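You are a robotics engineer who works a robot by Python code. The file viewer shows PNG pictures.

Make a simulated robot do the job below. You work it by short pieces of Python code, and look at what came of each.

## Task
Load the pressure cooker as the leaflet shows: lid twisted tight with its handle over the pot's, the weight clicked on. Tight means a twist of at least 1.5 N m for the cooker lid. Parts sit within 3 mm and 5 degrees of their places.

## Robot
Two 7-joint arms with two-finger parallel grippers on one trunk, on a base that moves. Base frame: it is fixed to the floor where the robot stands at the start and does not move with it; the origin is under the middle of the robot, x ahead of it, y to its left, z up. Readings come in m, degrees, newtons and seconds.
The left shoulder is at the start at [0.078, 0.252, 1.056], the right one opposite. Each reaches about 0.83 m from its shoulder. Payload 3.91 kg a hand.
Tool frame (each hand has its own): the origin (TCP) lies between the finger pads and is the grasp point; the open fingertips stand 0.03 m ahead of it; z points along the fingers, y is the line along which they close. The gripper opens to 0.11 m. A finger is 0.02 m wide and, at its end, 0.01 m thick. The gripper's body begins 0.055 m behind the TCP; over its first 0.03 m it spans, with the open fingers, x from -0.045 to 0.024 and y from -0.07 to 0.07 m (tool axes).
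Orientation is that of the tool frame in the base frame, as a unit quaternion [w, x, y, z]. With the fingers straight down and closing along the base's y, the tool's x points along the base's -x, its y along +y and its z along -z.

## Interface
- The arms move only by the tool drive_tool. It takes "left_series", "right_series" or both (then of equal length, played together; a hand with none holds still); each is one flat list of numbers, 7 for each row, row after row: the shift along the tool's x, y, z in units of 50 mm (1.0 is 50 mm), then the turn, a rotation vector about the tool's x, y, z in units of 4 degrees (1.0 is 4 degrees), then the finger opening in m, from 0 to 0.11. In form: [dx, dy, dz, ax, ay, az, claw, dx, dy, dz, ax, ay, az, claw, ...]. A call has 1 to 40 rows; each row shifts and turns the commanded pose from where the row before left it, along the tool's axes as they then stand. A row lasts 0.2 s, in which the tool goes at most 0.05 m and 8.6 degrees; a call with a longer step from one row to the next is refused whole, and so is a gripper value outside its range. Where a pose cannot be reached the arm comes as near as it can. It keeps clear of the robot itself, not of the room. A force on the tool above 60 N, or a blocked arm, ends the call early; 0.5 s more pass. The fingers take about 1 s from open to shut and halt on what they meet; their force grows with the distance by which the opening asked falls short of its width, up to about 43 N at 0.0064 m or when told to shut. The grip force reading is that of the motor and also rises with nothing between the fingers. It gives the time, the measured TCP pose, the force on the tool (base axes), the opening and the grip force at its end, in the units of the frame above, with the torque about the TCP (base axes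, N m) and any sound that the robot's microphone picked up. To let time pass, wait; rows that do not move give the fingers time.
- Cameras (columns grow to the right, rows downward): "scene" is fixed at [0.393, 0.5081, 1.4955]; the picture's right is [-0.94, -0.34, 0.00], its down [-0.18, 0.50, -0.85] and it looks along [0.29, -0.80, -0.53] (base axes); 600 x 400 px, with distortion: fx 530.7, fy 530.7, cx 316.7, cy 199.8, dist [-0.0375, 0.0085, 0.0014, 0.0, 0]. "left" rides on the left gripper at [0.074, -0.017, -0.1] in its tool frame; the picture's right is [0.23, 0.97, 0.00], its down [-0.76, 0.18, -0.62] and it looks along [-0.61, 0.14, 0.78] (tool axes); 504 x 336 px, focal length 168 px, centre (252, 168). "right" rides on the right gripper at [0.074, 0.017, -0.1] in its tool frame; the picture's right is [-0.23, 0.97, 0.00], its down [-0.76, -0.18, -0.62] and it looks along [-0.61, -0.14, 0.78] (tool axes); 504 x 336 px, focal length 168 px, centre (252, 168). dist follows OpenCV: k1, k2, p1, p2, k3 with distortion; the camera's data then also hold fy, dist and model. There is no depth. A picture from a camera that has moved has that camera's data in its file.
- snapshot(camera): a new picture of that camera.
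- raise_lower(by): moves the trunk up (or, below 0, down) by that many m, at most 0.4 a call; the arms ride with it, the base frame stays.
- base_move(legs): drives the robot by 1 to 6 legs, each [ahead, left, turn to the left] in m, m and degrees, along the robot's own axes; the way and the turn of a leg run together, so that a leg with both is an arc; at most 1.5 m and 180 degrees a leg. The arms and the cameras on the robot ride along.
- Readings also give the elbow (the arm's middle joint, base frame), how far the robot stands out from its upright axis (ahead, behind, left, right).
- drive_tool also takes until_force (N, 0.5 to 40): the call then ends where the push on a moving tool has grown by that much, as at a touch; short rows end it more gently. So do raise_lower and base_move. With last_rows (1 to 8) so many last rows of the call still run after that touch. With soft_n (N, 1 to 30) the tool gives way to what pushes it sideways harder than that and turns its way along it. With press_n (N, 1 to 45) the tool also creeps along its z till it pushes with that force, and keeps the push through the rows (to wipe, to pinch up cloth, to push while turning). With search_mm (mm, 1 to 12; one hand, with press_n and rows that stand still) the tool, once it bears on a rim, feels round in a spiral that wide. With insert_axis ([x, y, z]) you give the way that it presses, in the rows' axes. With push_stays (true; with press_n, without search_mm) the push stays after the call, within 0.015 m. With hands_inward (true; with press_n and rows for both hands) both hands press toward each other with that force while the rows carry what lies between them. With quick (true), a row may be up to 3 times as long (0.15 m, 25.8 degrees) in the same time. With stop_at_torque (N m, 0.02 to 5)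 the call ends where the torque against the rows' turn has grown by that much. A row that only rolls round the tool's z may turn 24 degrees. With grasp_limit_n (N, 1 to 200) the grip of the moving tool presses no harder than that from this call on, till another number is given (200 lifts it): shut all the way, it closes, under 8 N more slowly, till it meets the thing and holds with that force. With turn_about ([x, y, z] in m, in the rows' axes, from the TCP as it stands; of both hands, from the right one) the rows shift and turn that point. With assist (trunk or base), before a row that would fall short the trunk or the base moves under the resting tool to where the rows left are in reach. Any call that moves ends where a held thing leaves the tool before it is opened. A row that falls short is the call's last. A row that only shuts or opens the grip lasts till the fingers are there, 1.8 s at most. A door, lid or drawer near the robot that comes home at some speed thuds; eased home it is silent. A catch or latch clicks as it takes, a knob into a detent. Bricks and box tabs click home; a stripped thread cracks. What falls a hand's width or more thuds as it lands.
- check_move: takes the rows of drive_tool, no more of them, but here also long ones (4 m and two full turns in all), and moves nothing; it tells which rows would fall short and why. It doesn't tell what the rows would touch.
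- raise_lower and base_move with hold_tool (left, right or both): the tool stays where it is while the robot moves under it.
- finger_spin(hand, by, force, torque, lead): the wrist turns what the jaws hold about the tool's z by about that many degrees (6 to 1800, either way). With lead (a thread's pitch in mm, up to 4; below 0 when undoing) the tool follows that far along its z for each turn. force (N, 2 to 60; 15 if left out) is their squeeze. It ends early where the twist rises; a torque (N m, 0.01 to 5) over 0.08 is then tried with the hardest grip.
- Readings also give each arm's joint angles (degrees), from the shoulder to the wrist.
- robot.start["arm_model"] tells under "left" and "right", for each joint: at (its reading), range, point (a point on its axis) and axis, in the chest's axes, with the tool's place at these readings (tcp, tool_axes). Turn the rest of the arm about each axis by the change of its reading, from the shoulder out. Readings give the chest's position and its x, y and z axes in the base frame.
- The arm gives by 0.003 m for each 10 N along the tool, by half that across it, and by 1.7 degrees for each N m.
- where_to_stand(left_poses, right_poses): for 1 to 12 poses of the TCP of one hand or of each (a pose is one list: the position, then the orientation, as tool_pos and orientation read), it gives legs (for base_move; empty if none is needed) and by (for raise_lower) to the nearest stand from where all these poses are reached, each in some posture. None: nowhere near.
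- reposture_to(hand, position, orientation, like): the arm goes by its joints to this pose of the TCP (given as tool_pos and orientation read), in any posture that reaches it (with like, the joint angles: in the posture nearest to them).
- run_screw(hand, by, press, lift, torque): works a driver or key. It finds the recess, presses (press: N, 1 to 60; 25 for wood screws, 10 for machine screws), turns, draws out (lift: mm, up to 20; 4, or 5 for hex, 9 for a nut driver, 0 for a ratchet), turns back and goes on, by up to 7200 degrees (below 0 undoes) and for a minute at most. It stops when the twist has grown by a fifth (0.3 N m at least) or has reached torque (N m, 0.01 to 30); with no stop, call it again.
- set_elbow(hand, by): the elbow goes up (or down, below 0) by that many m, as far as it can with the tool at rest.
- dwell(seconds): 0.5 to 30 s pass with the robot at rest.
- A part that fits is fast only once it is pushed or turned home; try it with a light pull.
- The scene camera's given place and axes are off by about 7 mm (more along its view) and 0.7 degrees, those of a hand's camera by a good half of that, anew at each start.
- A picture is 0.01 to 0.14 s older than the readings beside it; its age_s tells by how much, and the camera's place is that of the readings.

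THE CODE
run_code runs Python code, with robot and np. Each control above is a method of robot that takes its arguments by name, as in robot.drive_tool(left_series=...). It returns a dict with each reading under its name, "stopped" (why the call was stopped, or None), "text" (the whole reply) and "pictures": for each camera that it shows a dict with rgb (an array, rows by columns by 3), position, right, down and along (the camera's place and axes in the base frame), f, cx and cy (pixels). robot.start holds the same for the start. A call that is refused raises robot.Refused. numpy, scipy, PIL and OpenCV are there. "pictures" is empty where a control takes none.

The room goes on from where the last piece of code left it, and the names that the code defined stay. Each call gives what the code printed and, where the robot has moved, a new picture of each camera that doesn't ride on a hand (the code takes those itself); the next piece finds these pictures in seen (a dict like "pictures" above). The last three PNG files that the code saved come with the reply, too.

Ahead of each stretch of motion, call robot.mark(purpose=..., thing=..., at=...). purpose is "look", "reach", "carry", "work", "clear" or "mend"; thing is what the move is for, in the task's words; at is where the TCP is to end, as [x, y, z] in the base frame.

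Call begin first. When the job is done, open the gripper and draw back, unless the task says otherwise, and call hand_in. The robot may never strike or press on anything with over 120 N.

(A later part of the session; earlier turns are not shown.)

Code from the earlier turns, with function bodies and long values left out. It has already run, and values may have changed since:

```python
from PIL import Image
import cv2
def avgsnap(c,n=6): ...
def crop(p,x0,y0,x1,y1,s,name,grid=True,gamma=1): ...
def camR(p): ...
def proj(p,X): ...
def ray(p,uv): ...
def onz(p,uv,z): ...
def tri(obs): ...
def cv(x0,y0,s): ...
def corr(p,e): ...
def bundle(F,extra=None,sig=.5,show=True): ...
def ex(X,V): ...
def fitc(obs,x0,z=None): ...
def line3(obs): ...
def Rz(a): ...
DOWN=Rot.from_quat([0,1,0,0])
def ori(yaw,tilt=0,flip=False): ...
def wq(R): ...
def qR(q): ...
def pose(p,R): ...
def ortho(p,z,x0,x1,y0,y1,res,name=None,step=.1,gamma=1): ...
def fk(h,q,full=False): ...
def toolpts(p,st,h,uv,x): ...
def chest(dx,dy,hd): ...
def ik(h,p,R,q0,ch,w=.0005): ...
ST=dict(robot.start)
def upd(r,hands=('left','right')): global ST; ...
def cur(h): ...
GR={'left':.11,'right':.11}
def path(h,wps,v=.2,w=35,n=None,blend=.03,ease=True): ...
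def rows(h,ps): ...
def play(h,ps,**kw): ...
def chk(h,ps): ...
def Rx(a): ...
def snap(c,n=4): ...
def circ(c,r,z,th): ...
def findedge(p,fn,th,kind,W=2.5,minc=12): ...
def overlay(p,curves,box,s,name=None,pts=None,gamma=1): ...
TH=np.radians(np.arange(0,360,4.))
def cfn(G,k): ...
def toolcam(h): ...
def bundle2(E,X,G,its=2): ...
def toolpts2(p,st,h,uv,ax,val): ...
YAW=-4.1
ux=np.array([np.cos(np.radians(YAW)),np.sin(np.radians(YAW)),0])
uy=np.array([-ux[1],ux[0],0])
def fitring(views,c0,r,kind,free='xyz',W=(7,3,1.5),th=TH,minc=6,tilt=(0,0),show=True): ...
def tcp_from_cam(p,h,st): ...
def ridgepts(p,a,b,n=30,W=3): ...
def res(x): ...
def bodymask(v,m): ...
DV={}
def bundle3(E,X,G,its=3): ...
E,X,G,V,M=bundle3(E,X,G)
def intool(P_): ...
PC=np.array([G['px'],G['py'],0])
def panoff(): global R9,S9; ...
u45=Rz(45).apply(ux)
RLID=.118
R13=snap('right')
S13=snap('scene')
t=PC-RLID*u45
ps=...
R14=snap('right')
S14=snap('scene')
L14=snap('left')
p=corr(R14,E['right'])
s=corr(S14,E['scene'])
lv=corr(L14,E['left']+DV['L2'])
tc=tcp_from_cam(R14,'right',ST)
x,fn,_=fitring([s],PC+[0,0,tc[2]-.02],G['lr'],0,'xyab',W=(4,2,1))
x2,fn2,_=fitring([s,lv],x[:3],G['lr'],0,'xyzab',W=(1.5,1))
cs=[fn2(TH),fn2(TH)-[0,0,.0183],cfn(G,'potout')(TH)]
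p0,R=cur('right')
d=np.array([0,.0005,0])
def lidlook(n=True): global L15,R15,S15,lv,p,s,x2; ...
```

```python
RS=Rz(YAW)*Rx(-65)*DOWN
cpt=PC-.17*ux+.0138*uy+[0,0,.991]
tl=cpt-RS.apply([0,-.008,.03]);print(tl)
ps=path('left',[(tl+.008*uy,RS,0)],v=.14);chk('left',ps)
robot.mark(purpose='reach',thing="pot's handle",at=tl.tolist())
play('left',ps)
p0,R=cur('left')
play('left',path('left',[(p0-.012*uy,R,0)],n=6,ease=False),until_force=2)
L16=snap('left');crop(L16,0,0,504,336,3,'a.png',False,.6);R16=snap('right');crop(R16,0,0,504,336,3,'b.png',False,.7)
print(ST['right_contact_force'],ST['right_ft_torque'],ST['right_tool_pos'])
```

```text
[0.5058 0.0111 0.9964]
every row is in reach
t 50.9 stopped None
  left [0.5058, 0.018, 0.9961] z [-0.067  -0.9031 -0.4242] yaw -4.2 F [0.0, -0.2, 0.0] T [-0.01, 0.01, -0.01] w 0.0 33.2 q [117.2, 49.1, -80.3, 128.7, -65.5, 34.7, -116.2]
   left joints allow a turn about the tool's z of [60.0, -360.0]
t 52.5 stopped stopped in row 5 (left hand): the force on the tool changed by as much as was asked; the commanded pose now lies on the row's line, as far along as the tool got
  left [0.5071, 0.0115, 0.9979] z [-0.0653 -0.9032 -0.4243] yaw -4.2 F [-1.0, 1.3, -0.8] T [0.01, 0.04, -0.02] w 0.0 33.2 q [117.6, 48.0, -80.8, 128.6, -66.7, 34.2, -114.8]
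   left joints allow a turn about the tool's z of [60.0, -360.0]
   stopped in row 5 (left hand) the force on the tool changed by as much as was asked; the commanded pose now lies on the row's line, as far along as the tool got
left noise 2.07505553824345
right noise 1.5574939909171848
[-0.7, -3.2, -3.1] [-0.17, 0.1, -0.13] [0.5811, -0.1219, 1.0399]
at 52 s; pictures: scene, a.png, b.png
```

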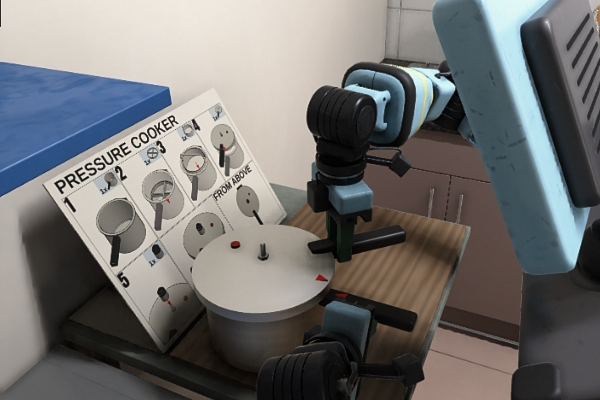

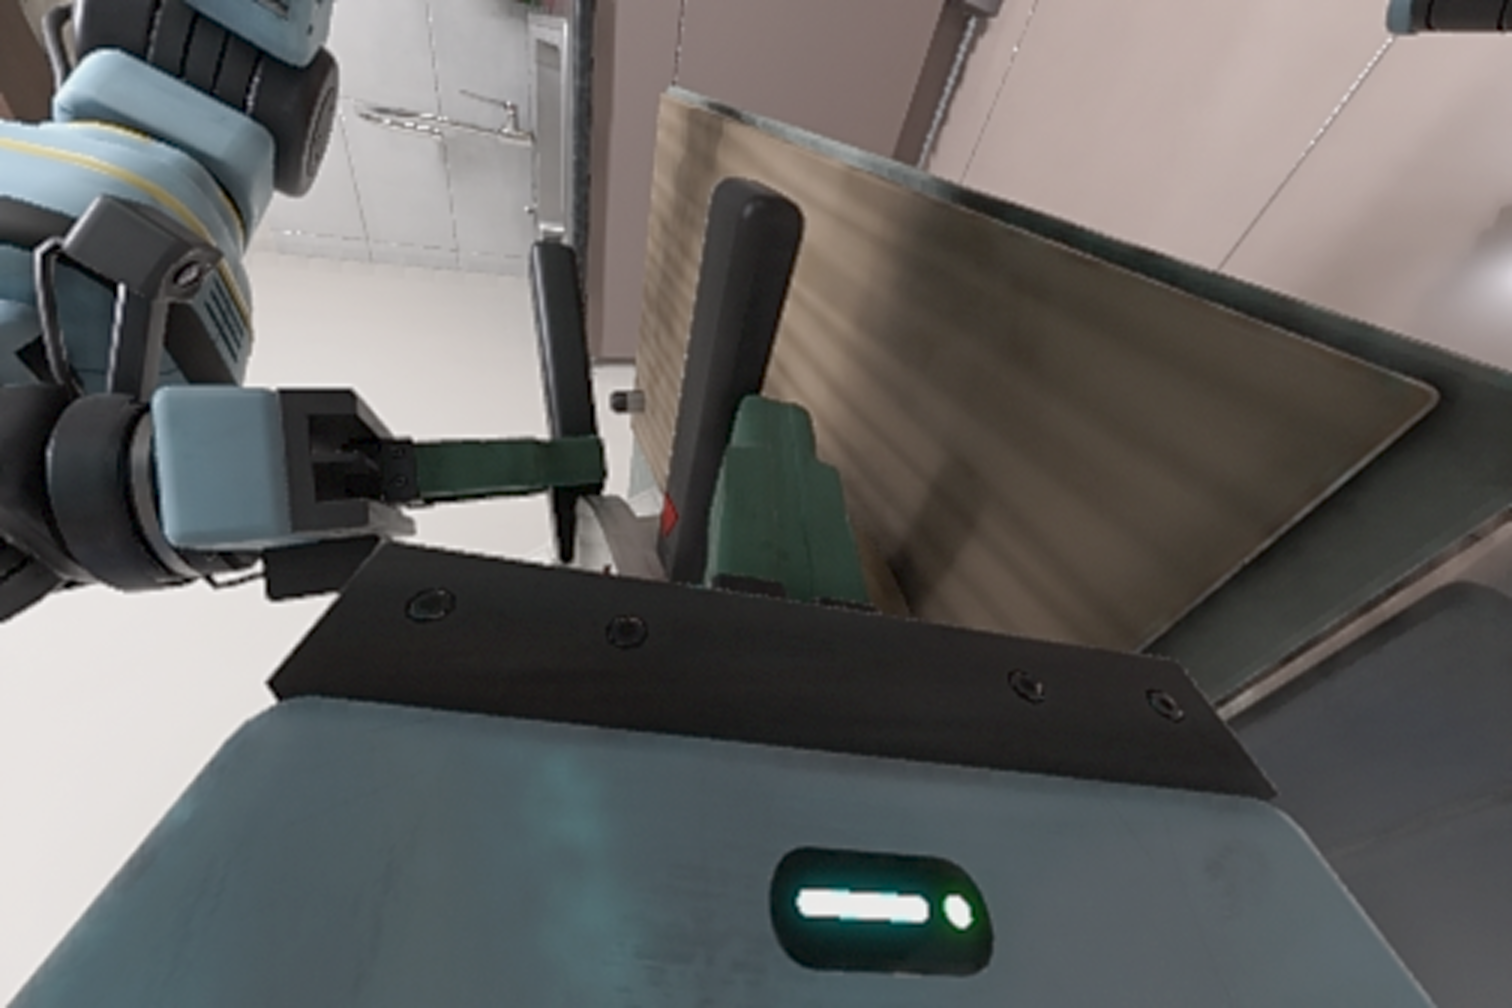

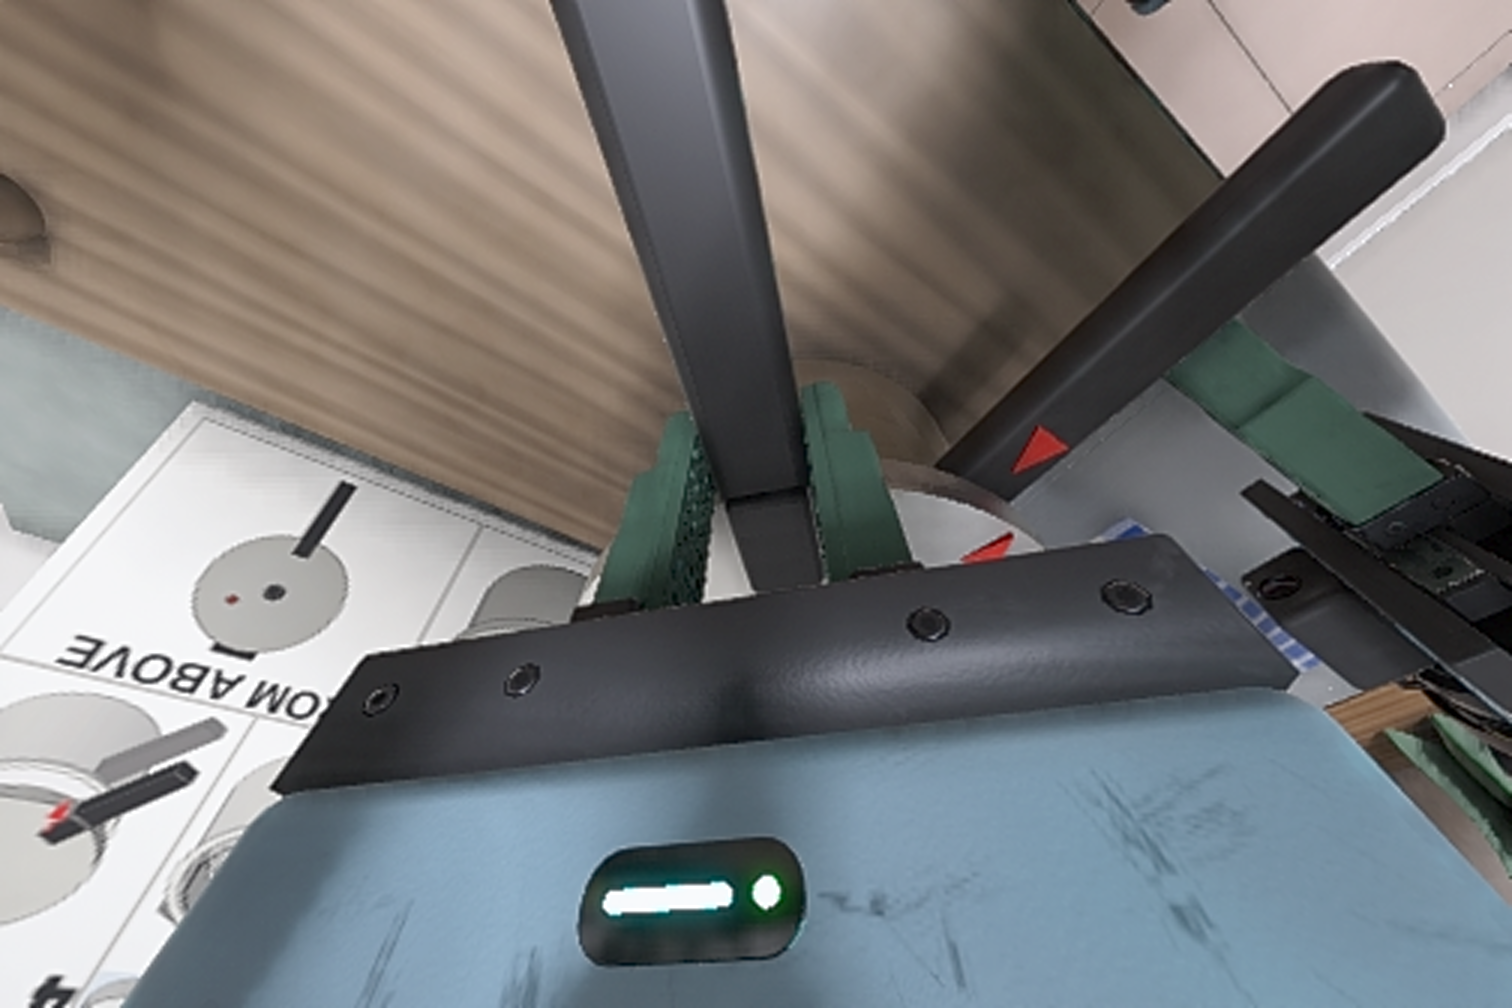

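```python
def twist(deg,n,dz=0,dr=0,hold=3,**kw):
    p0,R=cur('right');c=p0+R.apply([-RLID,0,0]);rad=(p0-c)/RLID
    wt=np.ones(n)
    if n>=4:wt[[0,-1]]=.5
    ps=[(c+Rz(-deg*f).apply(p0-c+dr*f*rad)+[0,0,dz*min(1,f*4)],Rz(-deg*f)*R,0) for f in np.cumsum(wt)/wt.sum()]
    r=robot.drive_tool(right_series=rows('right',ps+[ps[-1]]*hold),**kw);upd(r)
    p1,R1_=cur('right');Fm=np.array(r.get('right_mean force',r['right_contact_force']));arm=R1_.apply([RLID,0,0])
    tq=r['right_ft_torque'][2]+np.cross(arm,Fm)[2]
    print('axis torque %.2f'%tq,'F tool',R1_.inv().apply(Fm),'centre',p1-arm);return tq
robot.mark(purpose='work',thing='lid',at=(PC-RLID*ux+[0,0,1.039]).tolist())
twist(30,9,dz=-.0007,until_force=18)
def angles():
    global R17,S17,L17,p,s
    R17=snap('right');S17=snap('scene');L17=snap('left');p=corr(R17,E['right']);s=corr(S17,E['scene'])
    crop(R17,0,0,504,336,3,'a.png',False,.7);crop(L17,0,0,504,336,3,'b.png',False,.6)
angles()
```

```text
t 55.8 stopped None
  left [0.5062, 0.0127, 0.9964] z [-0.0614 -0.903  -0.4252] yaw -3.9 F [1.2, 2.6, -0.3] T [0.01, -0.02, 0.08] w 0.0 33.2 q [117.4, 48.2, -80.8, 128.7, -66.8, 34.1, -114.8]
  right [0.5548, -0.068, 1.0387] z [ 0.0098  0.003  -0.9999] yaw 11.2 F [0.4, -5.4, -1.6] T [-0.32, 0.12, 0.21] w 0.0273 42.8 q [148.6, 25.0, -91.2, 104.9, 115.0, -93.2, 69.2]
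   left_mean force [1.01, 1.9, -0.17]
   right_mean force [-0.16, -4.89, -2.07]
   right joints allow a turn about the tool's z of [110.0, -240.0]
axis torque 0.77 F tool [ 1.1319 -4.7669  2.0538] centre [ 0.6705 -0.045   1.0399]
right noise 1.4309373035890558
scene noise 1.081259998794131
left noise 5.758790372990823
at 56 s; pictures: scene, a.png, b.png
```

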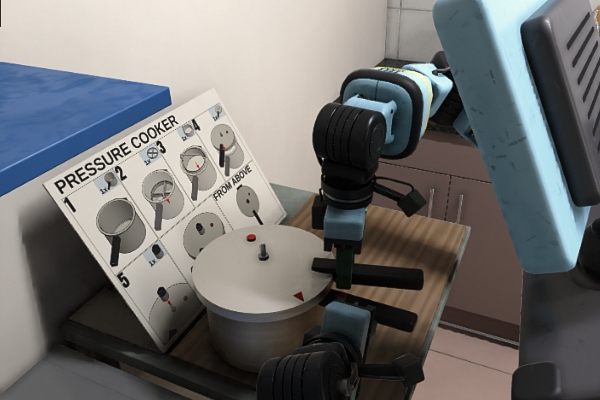

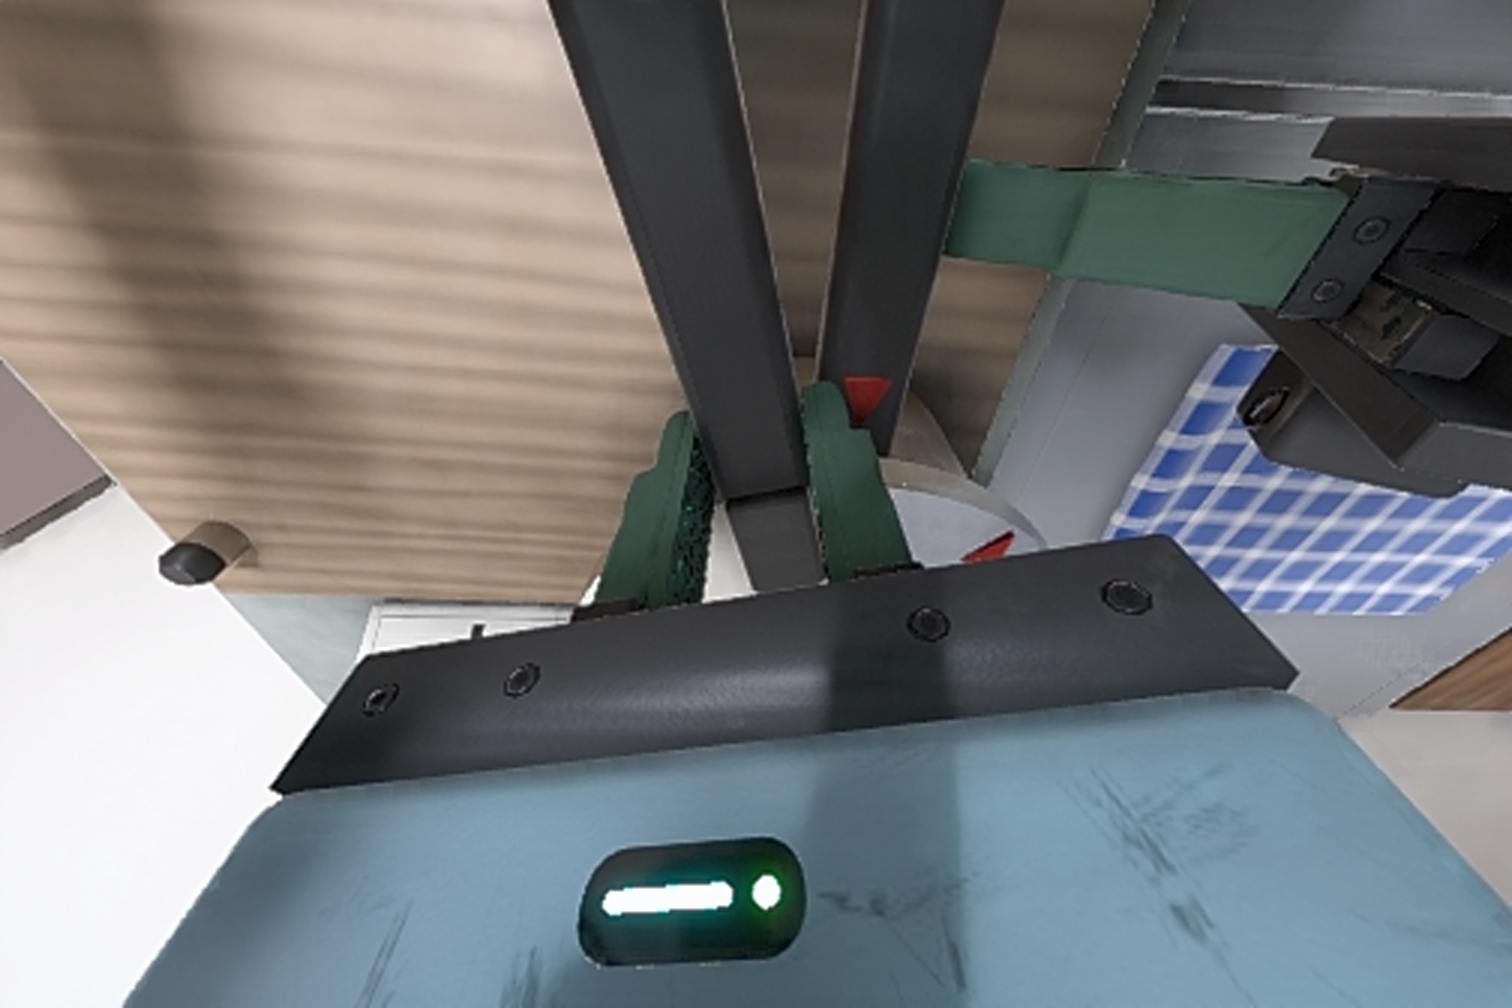

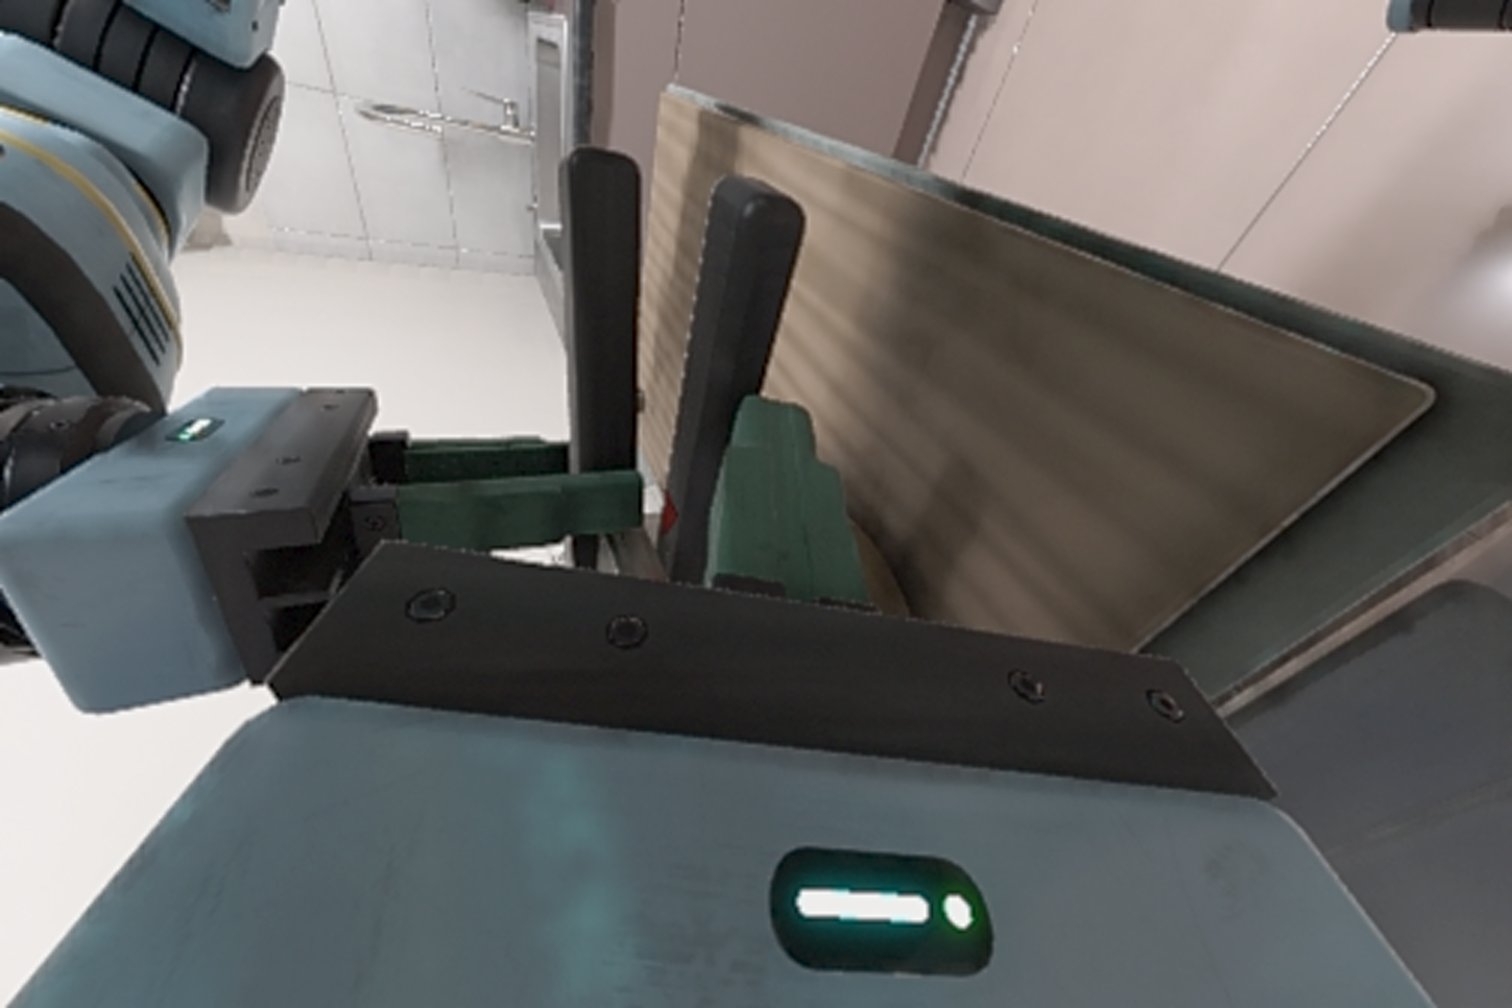

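```python
twist(15,7,dz=-.0003,until_force=14)
angles()
```

```text
t 58.0 stopped None
  left [0.5075, 0.0149, 0.996] z [-0.0625 -0.9022 -0.4268] yaw -4.0 F [0.0, 6.4, 0.1] T [0.04, -0.01, -0.02] w 0.0 33.0 q [117.4, 48.4, -80.7, 128.7, -66.6, 34.3, -115.1]
  right [0.5523, -0.0391, 1.0381] z [ 0.008  -0.0002 -1.    ] yaw -3.6 F [-0.5, -7.9, -2.2] T [-0.22, -0.11, 0.32] w 0.0273 43.5 q [149.8, 20.0, -92.4, 102.1, 116.0, -91.5, 85.5]
   left_mean force [-0.16, 5.99, 0.05]
   right_mean force [-0.43, -8.11, -2.95]
   right joints allow a turn about the tool's z of [90.0, -260.0]
axis torque 1.28 F tool [-0.0501 -8.1218  2.9485] centre [ 0.6701 -0.0464  1.039 ]
right noise 4.477984519366256
scene noise 1.083701487269812
left noise 2.296416676080804
at 58 s; pictures: scene, a.png, b.png
```

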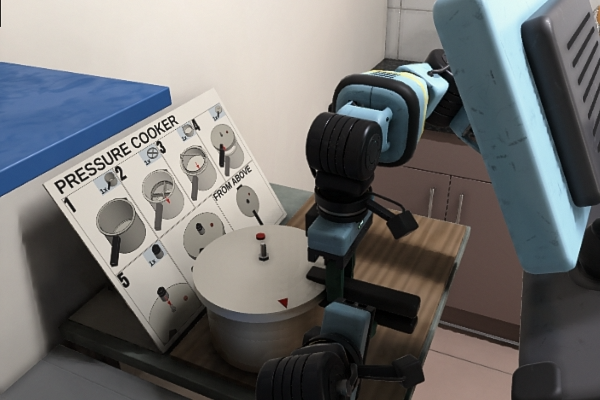

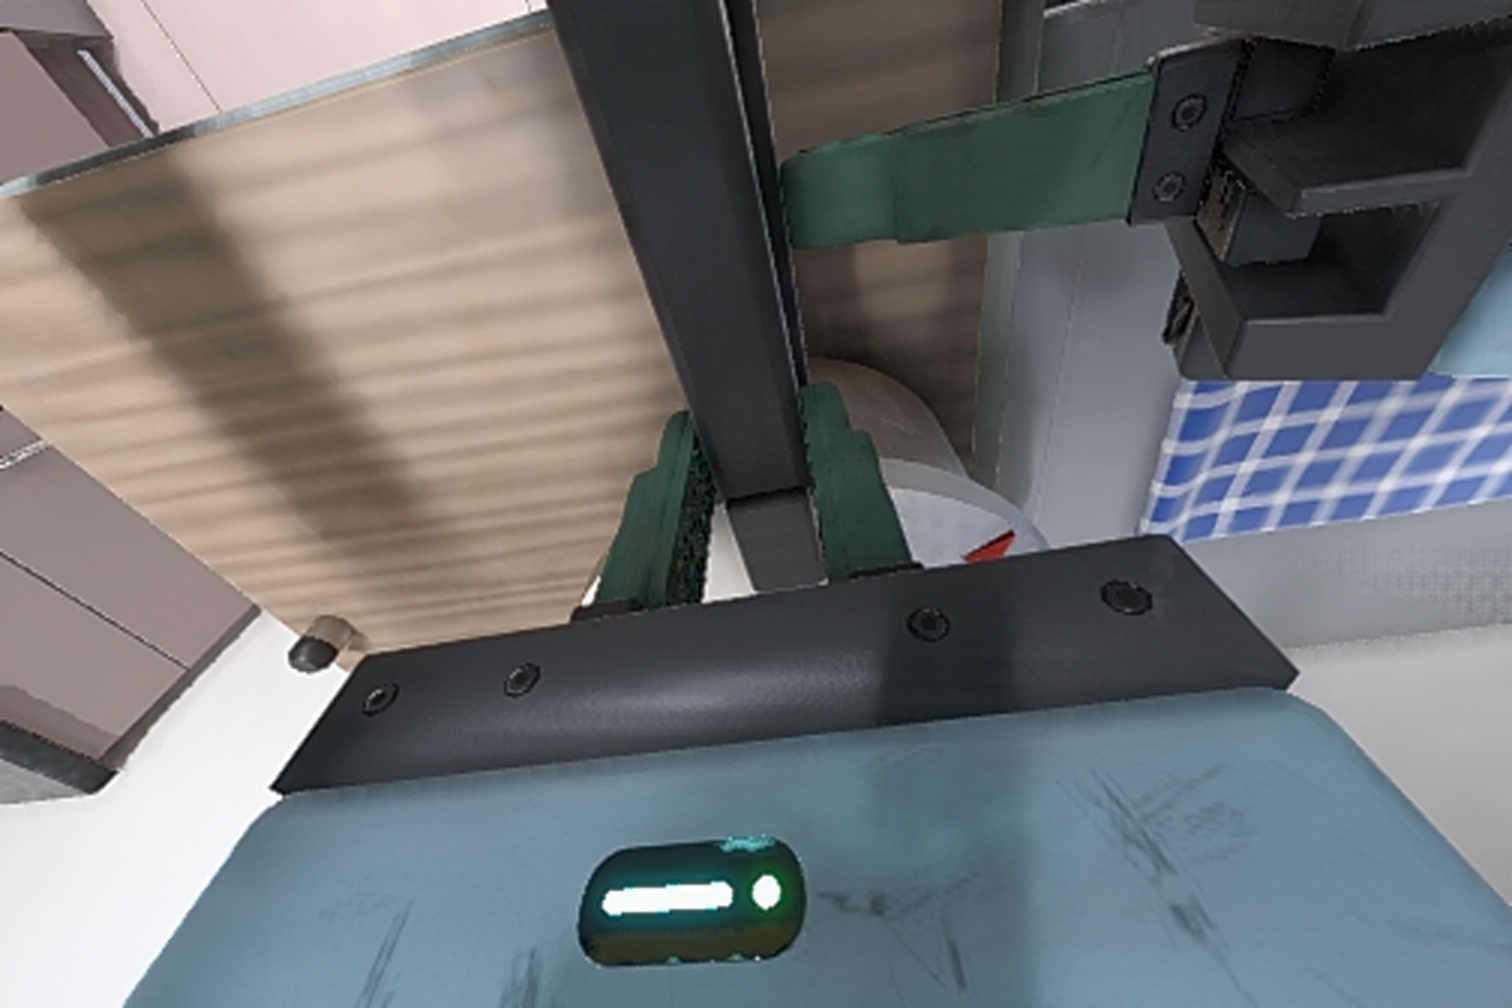

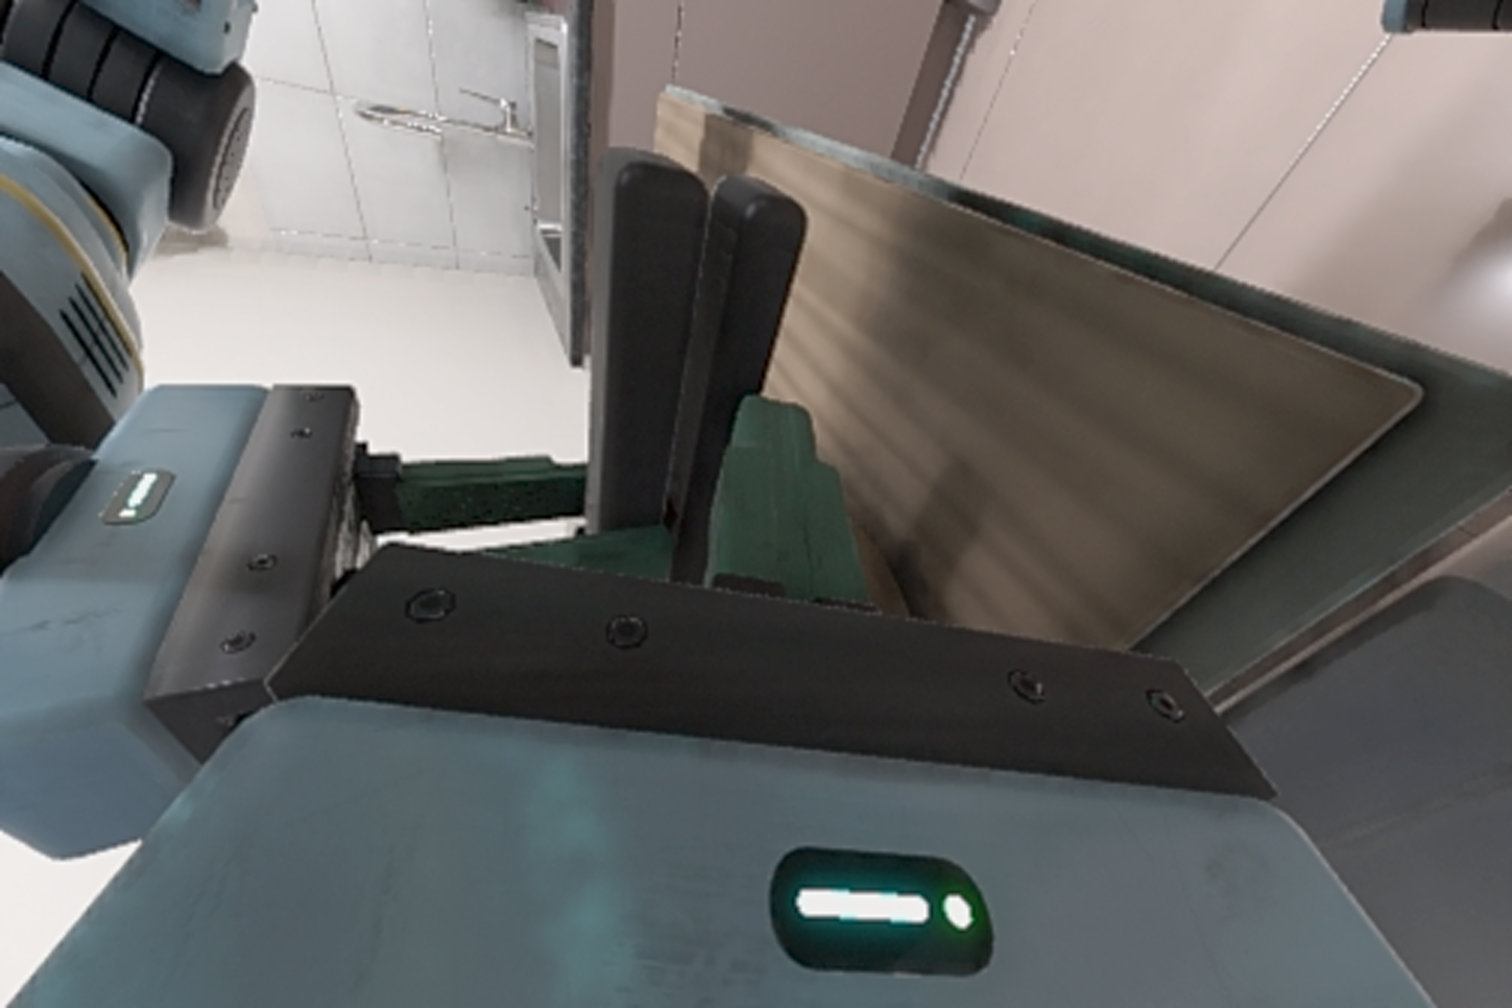

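```python
tq=twist(3,4,until_force=11)
angles()
```

```text
t 59.6 stopped None
  left [0.5071, 0.0154, 0.9969] z [-0.0624 -0.901  -0.4293] yaw -4.0 F [-0.2, 10.5, -1.2] T [0.06, -0.01, -0.01] w 0.0 33.1 q [117.3, 48.6, -80.6, 128.8, -66.3, 34.5, -115.3]
  right [0.5529, -0.0335, 1.0363] z [ 0.01   -0.0005 -1.    ] yaw -6.1 F [-0.6, -13.2, -2.2] T [-0.19, 0.09, 0.6] w 0.0273 42.6 q [149.9, 19.1, -92.6, 101.4, 116.1, -91.3, 88.0]
   left_mean force [0.26, 10.66, 0.11]
   right_mean force [-1.64, -12.82, -2.05]
   right joints allow a turn about the tool's z of [90.0, -260.0]
axis torque 2.12 F tool [  0.2947 -12.9226   2.0403] centre [ 0.6702 -0.046   1.0375]
right noise 1.1047253688094387
scene noise 1.0826672928629126
left noise 4.659035980925395
at 60 s; pictures: scene, a.png, b.png
```

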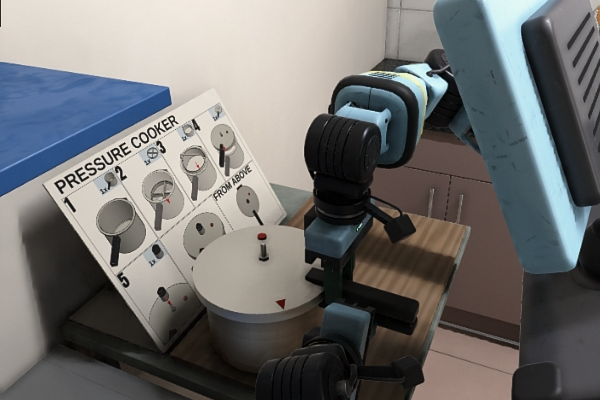

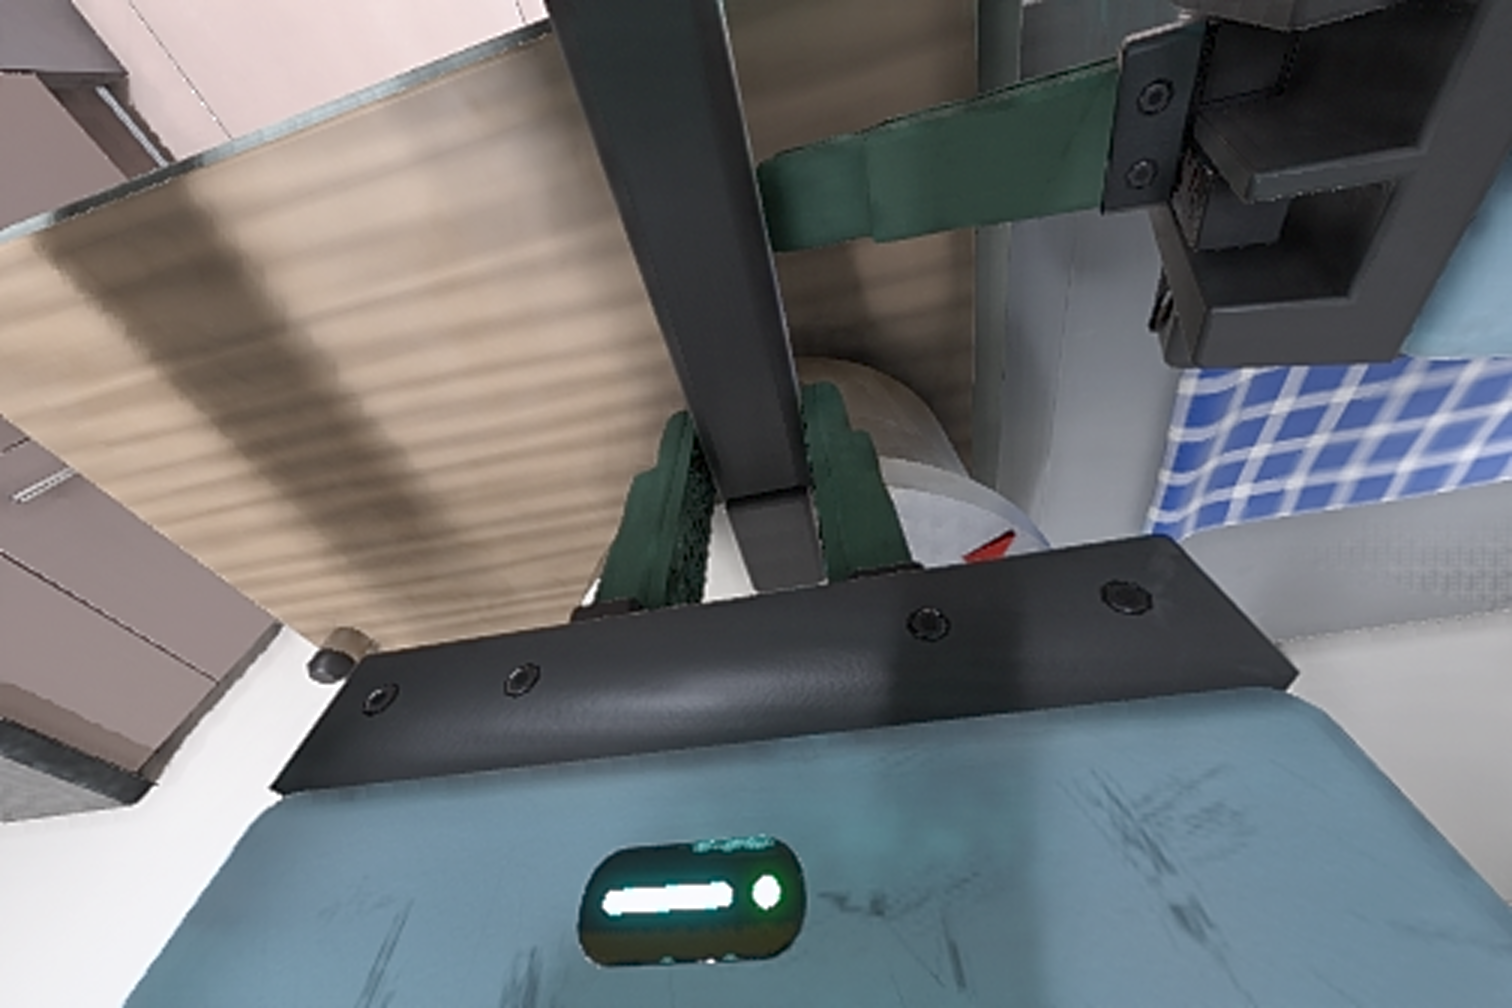

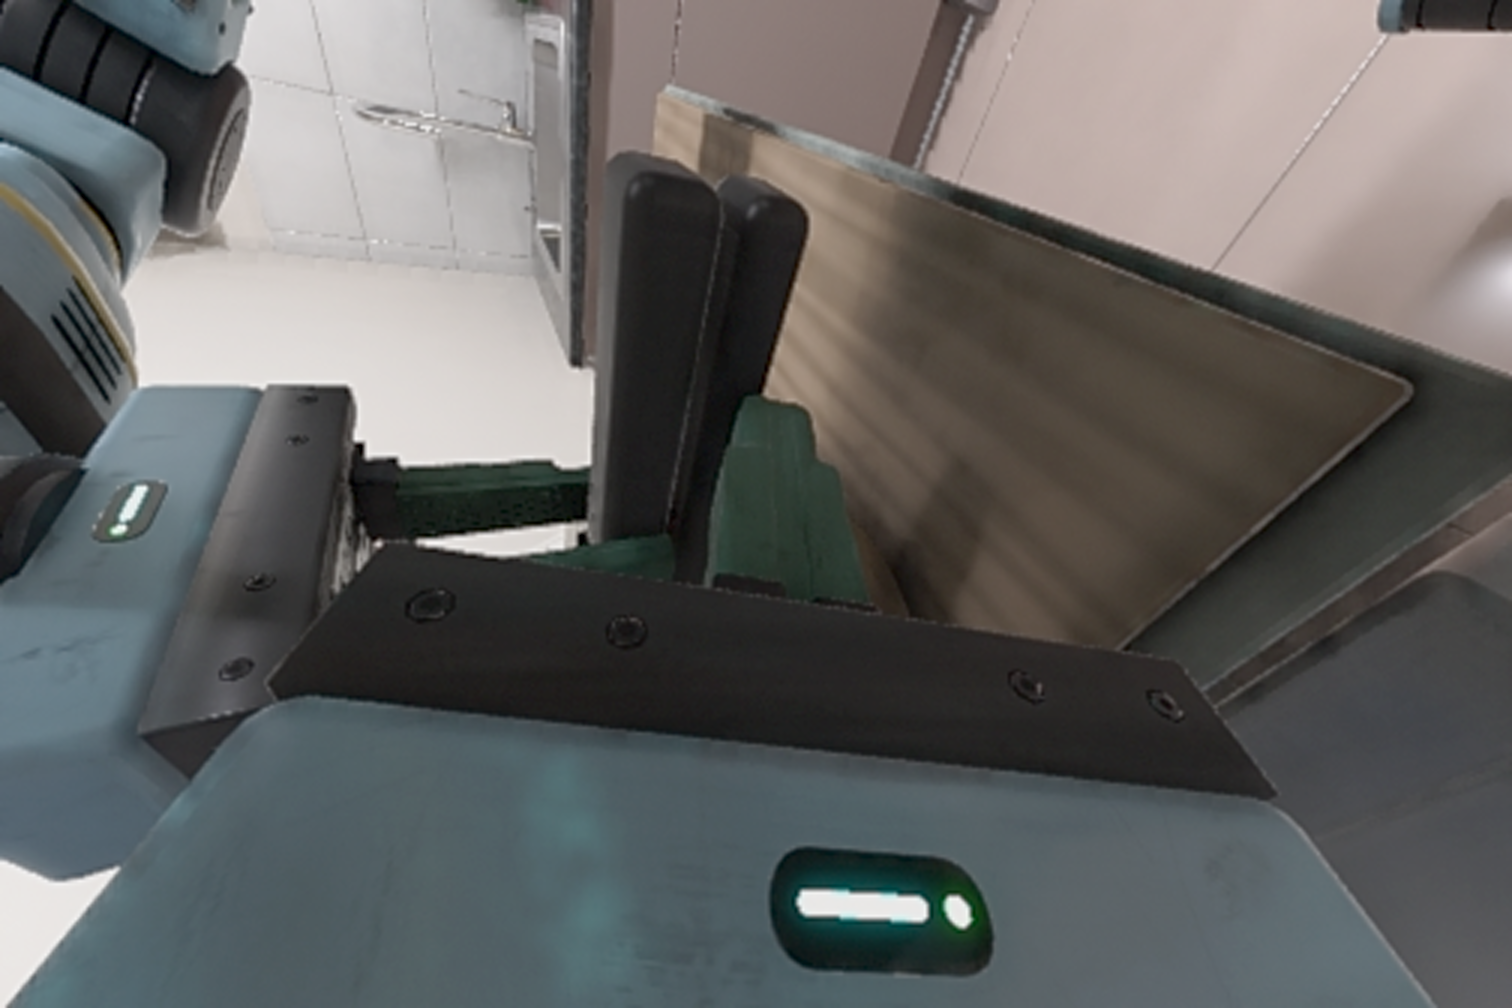

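```python
Lprev=L17
tq=twist(1.0,2,until_force=7)
angles()
a=np.hstack([q['rgb'][35:135,185:285] for q in (Lprev,L17)]);Image.fromarray(cv2.resize((255*(a/255.)**.5).astype(np.uint8),None,fx=7,fy=7,interpolation=cv2.INTER_CUBIC)).save('b.png')
```

```text
t 60.8 stopped None
  left [0.5066, 0.0174, 0.995] z [-0.0624 -0.901  -0.4293] yaw -4.0 F [-0.2, 14.3, 0.1] T [0.08, -0.01, -0.03] w 0.0 33.0 q [117.3, 48.8, -80.5, 128.8, -66.2, 34.7, -115.5]
  right [0.5531, -0.0325, 1.0374] z [ 0.0121  0.0013 -0.9999] yaw -6.5 F [-4.5, -16.0, -1.9] T [-0.14, 0.04, 0.73] w 0.0273 42.7 q [149.9, 18.9, -92.7, 101.2, 116.2, -91.3, 88.6]
   left_mean force [0.64, 14.0, 0.14]
   right_mean force [-3.25, -15.9, -1.66]
   right joints allow a turn about the tool's z of [90.0, -270.0]
axis torque 2.64 F tool [  1.4379 -16.171    1.5997] centre [ 0.6703 -0.0459  1.0388]
right noise 3.37142048219464
scene noise 1.0838772773703171
left noise 3.0399124889332625
at 61 s; pictures: scene, a.png, b.png
```

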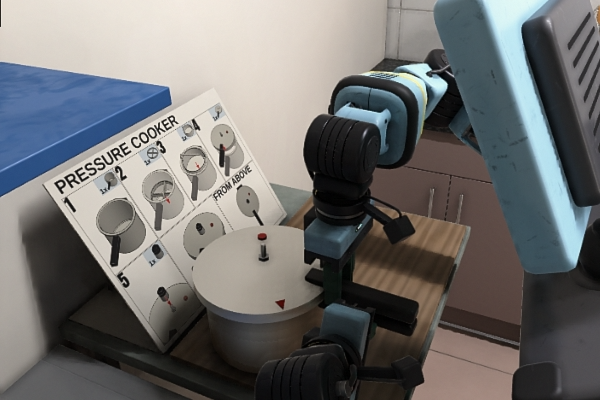

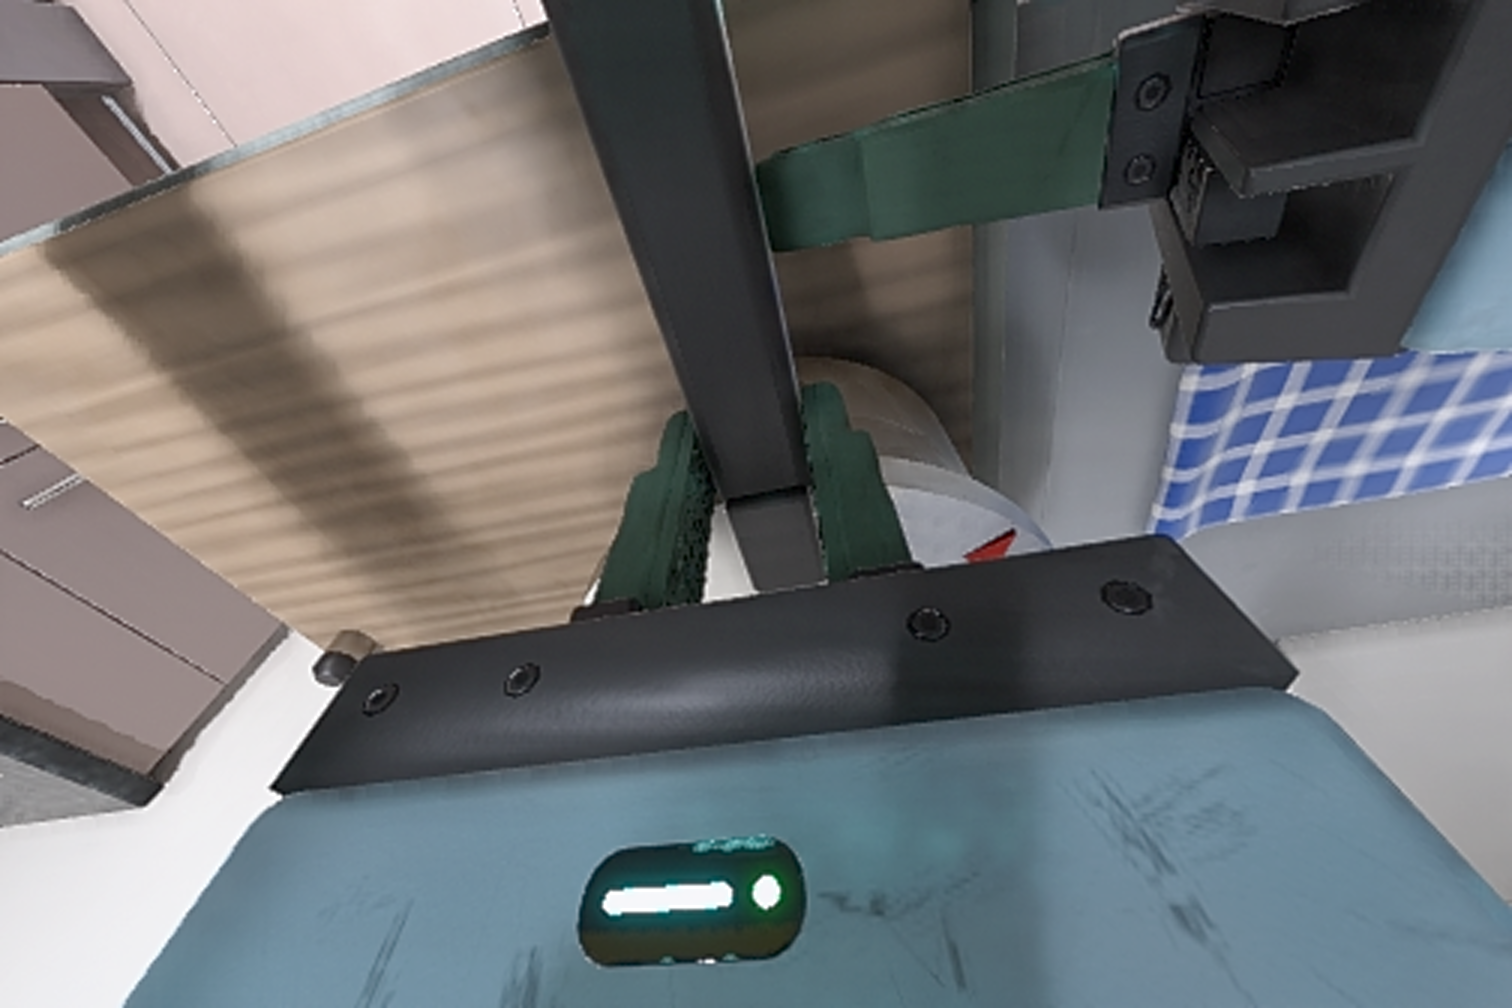

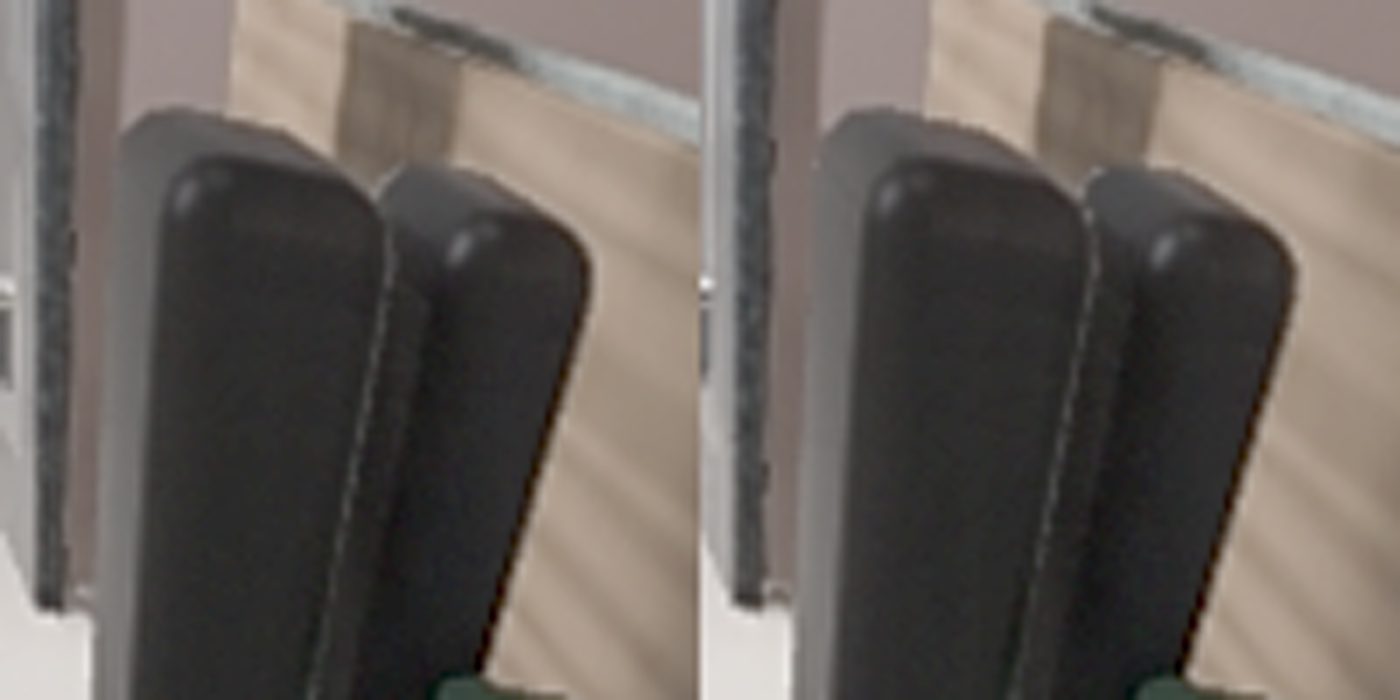

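```python
pl0,Rl0=cur('left');p0,R=cur('right')
robot.mark(purpose='clear',thing='lid',at=(p0+[0,0,.04]).tolist())
psl=[(pl0+d*uy,Rl0,0) for d in(.002,.005,.01,.02,.035,.055,.08,.1,.11)]
psl=[(q+[.012*i/8,0,0],Rz(18*max(0,i-2)/6)*Q,0) for i,(q,Q,_) in enumerate(psl)]
Rb=Rz(1.2)*R;pb=p0-.0025*uy
psr=[((p0+pb)/2,Rz(.6)*R,0),(pb,Rb,0),(pb,Rb,.045),(pb,Rb,.05),(pb,Rb,.05)]+[(pb+[0,0,z],Rb,.05) for z in(.004,.015,.03,.042)]
upd(robot.drive_tool(left_series=rows('left',psl),right_series=rows('right',psr)));GR['right']=.05
WP=np.array([.6955,-.4252,0])
if ST['right_gripper_width']>.04 and not ST['stopped']:
    robot.mark(purpose='reach',thing='weight',at=(WP+[0,0,.926]).tolist())
    play('right',path('right',[([.62,-.24,1.085],ori(YAW),.055),(WP+[0,0,.985],ori(YAW),.055)],v=.2,blend=.04))
    R18=snap('right');S18=snap('scene');L18=snap('left');p=corr(R18,E['right']);s=corr(S18,E['scene']);print(tcp_from_cam(R18,'right',ST))
    cs=[circ(WP,.013,z,TH[::2]) for z in(.8868,.905,.921)]
    overlay(p,cs,(180,80,330,200),8,'a.png',gamma=.7)
    xl,fl_,_=fitring([s],PC+[0,0,1.0185],G['lr'],0,'xyz',W=(3,2,1));xl,fl_,_=fitring([s],PC+[0,0,1.0185],G['lr'],0,'xyab',W=(3,2,1))
    overlay(s,cs+[fl_(TH)],(180,170,430,380),6,'b.png',gamma=.7);crop(L18,60,0,330,220,5,'c.png',True,.7)
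```

```text
t 63.1 stopped None
  left [0.5263, 0.1214, 0.9956] z [ 0.2144 -0.881  -0.4218] yaw 13.8 F [-0.2, -0.3, -0.2] T [-0.03, 0.04, -0.03] w 0.0 33.3 q [115.3, 70.3, -78.1, 136.3, -69.7, 31.8, -110.0]
  right [0.553, -0.0287, 1.0795] z [ 0.01   -0.0006 -0.9999] yaw -6.9 F [0.2, -0.4, 0.0] T [-0.04, 0.0, -0.02] w 0.0497 0.0 q [153.5, 17.7, -90.6, 96.4, 119.9, -95.2, 86.7]
   left joints allow a turn about the tool's z of [60.0, -320.0]
   right joints allow a turn about the tool's z of [90.0, -260.0]
t 66.3 stopped None
  right [0.6953, -0.4279, 0.9846] z [-0.006   0.0002 -1.    ] yaw -4.1 F [0.5, -0.3, 0.2] T [-0.01, -0.01, 0.0] w 0.0555 0.0 q [141.6, 54.2, -99.7, 75.0, 99.4, -98.8, 24.6]
   right joints allow a turn about the tool's z of [150.0, -190.0]
right noise 4.1935724616629155
scene noise 1.0825986522697224
left noise 1.1069760564178404
[ 0.6956 -0.4261  0.9841]
ring [ 0.6722 -0.0472  1.0158  0.1025] [0. 0.] [85] med 0.09
ring [ 0.6706 -0.0443  1.0185  0.1025] [0.3587 0.0826] [86] med 0.18
at 66 s; pictures: scene, a.png, b.png, c.png
```

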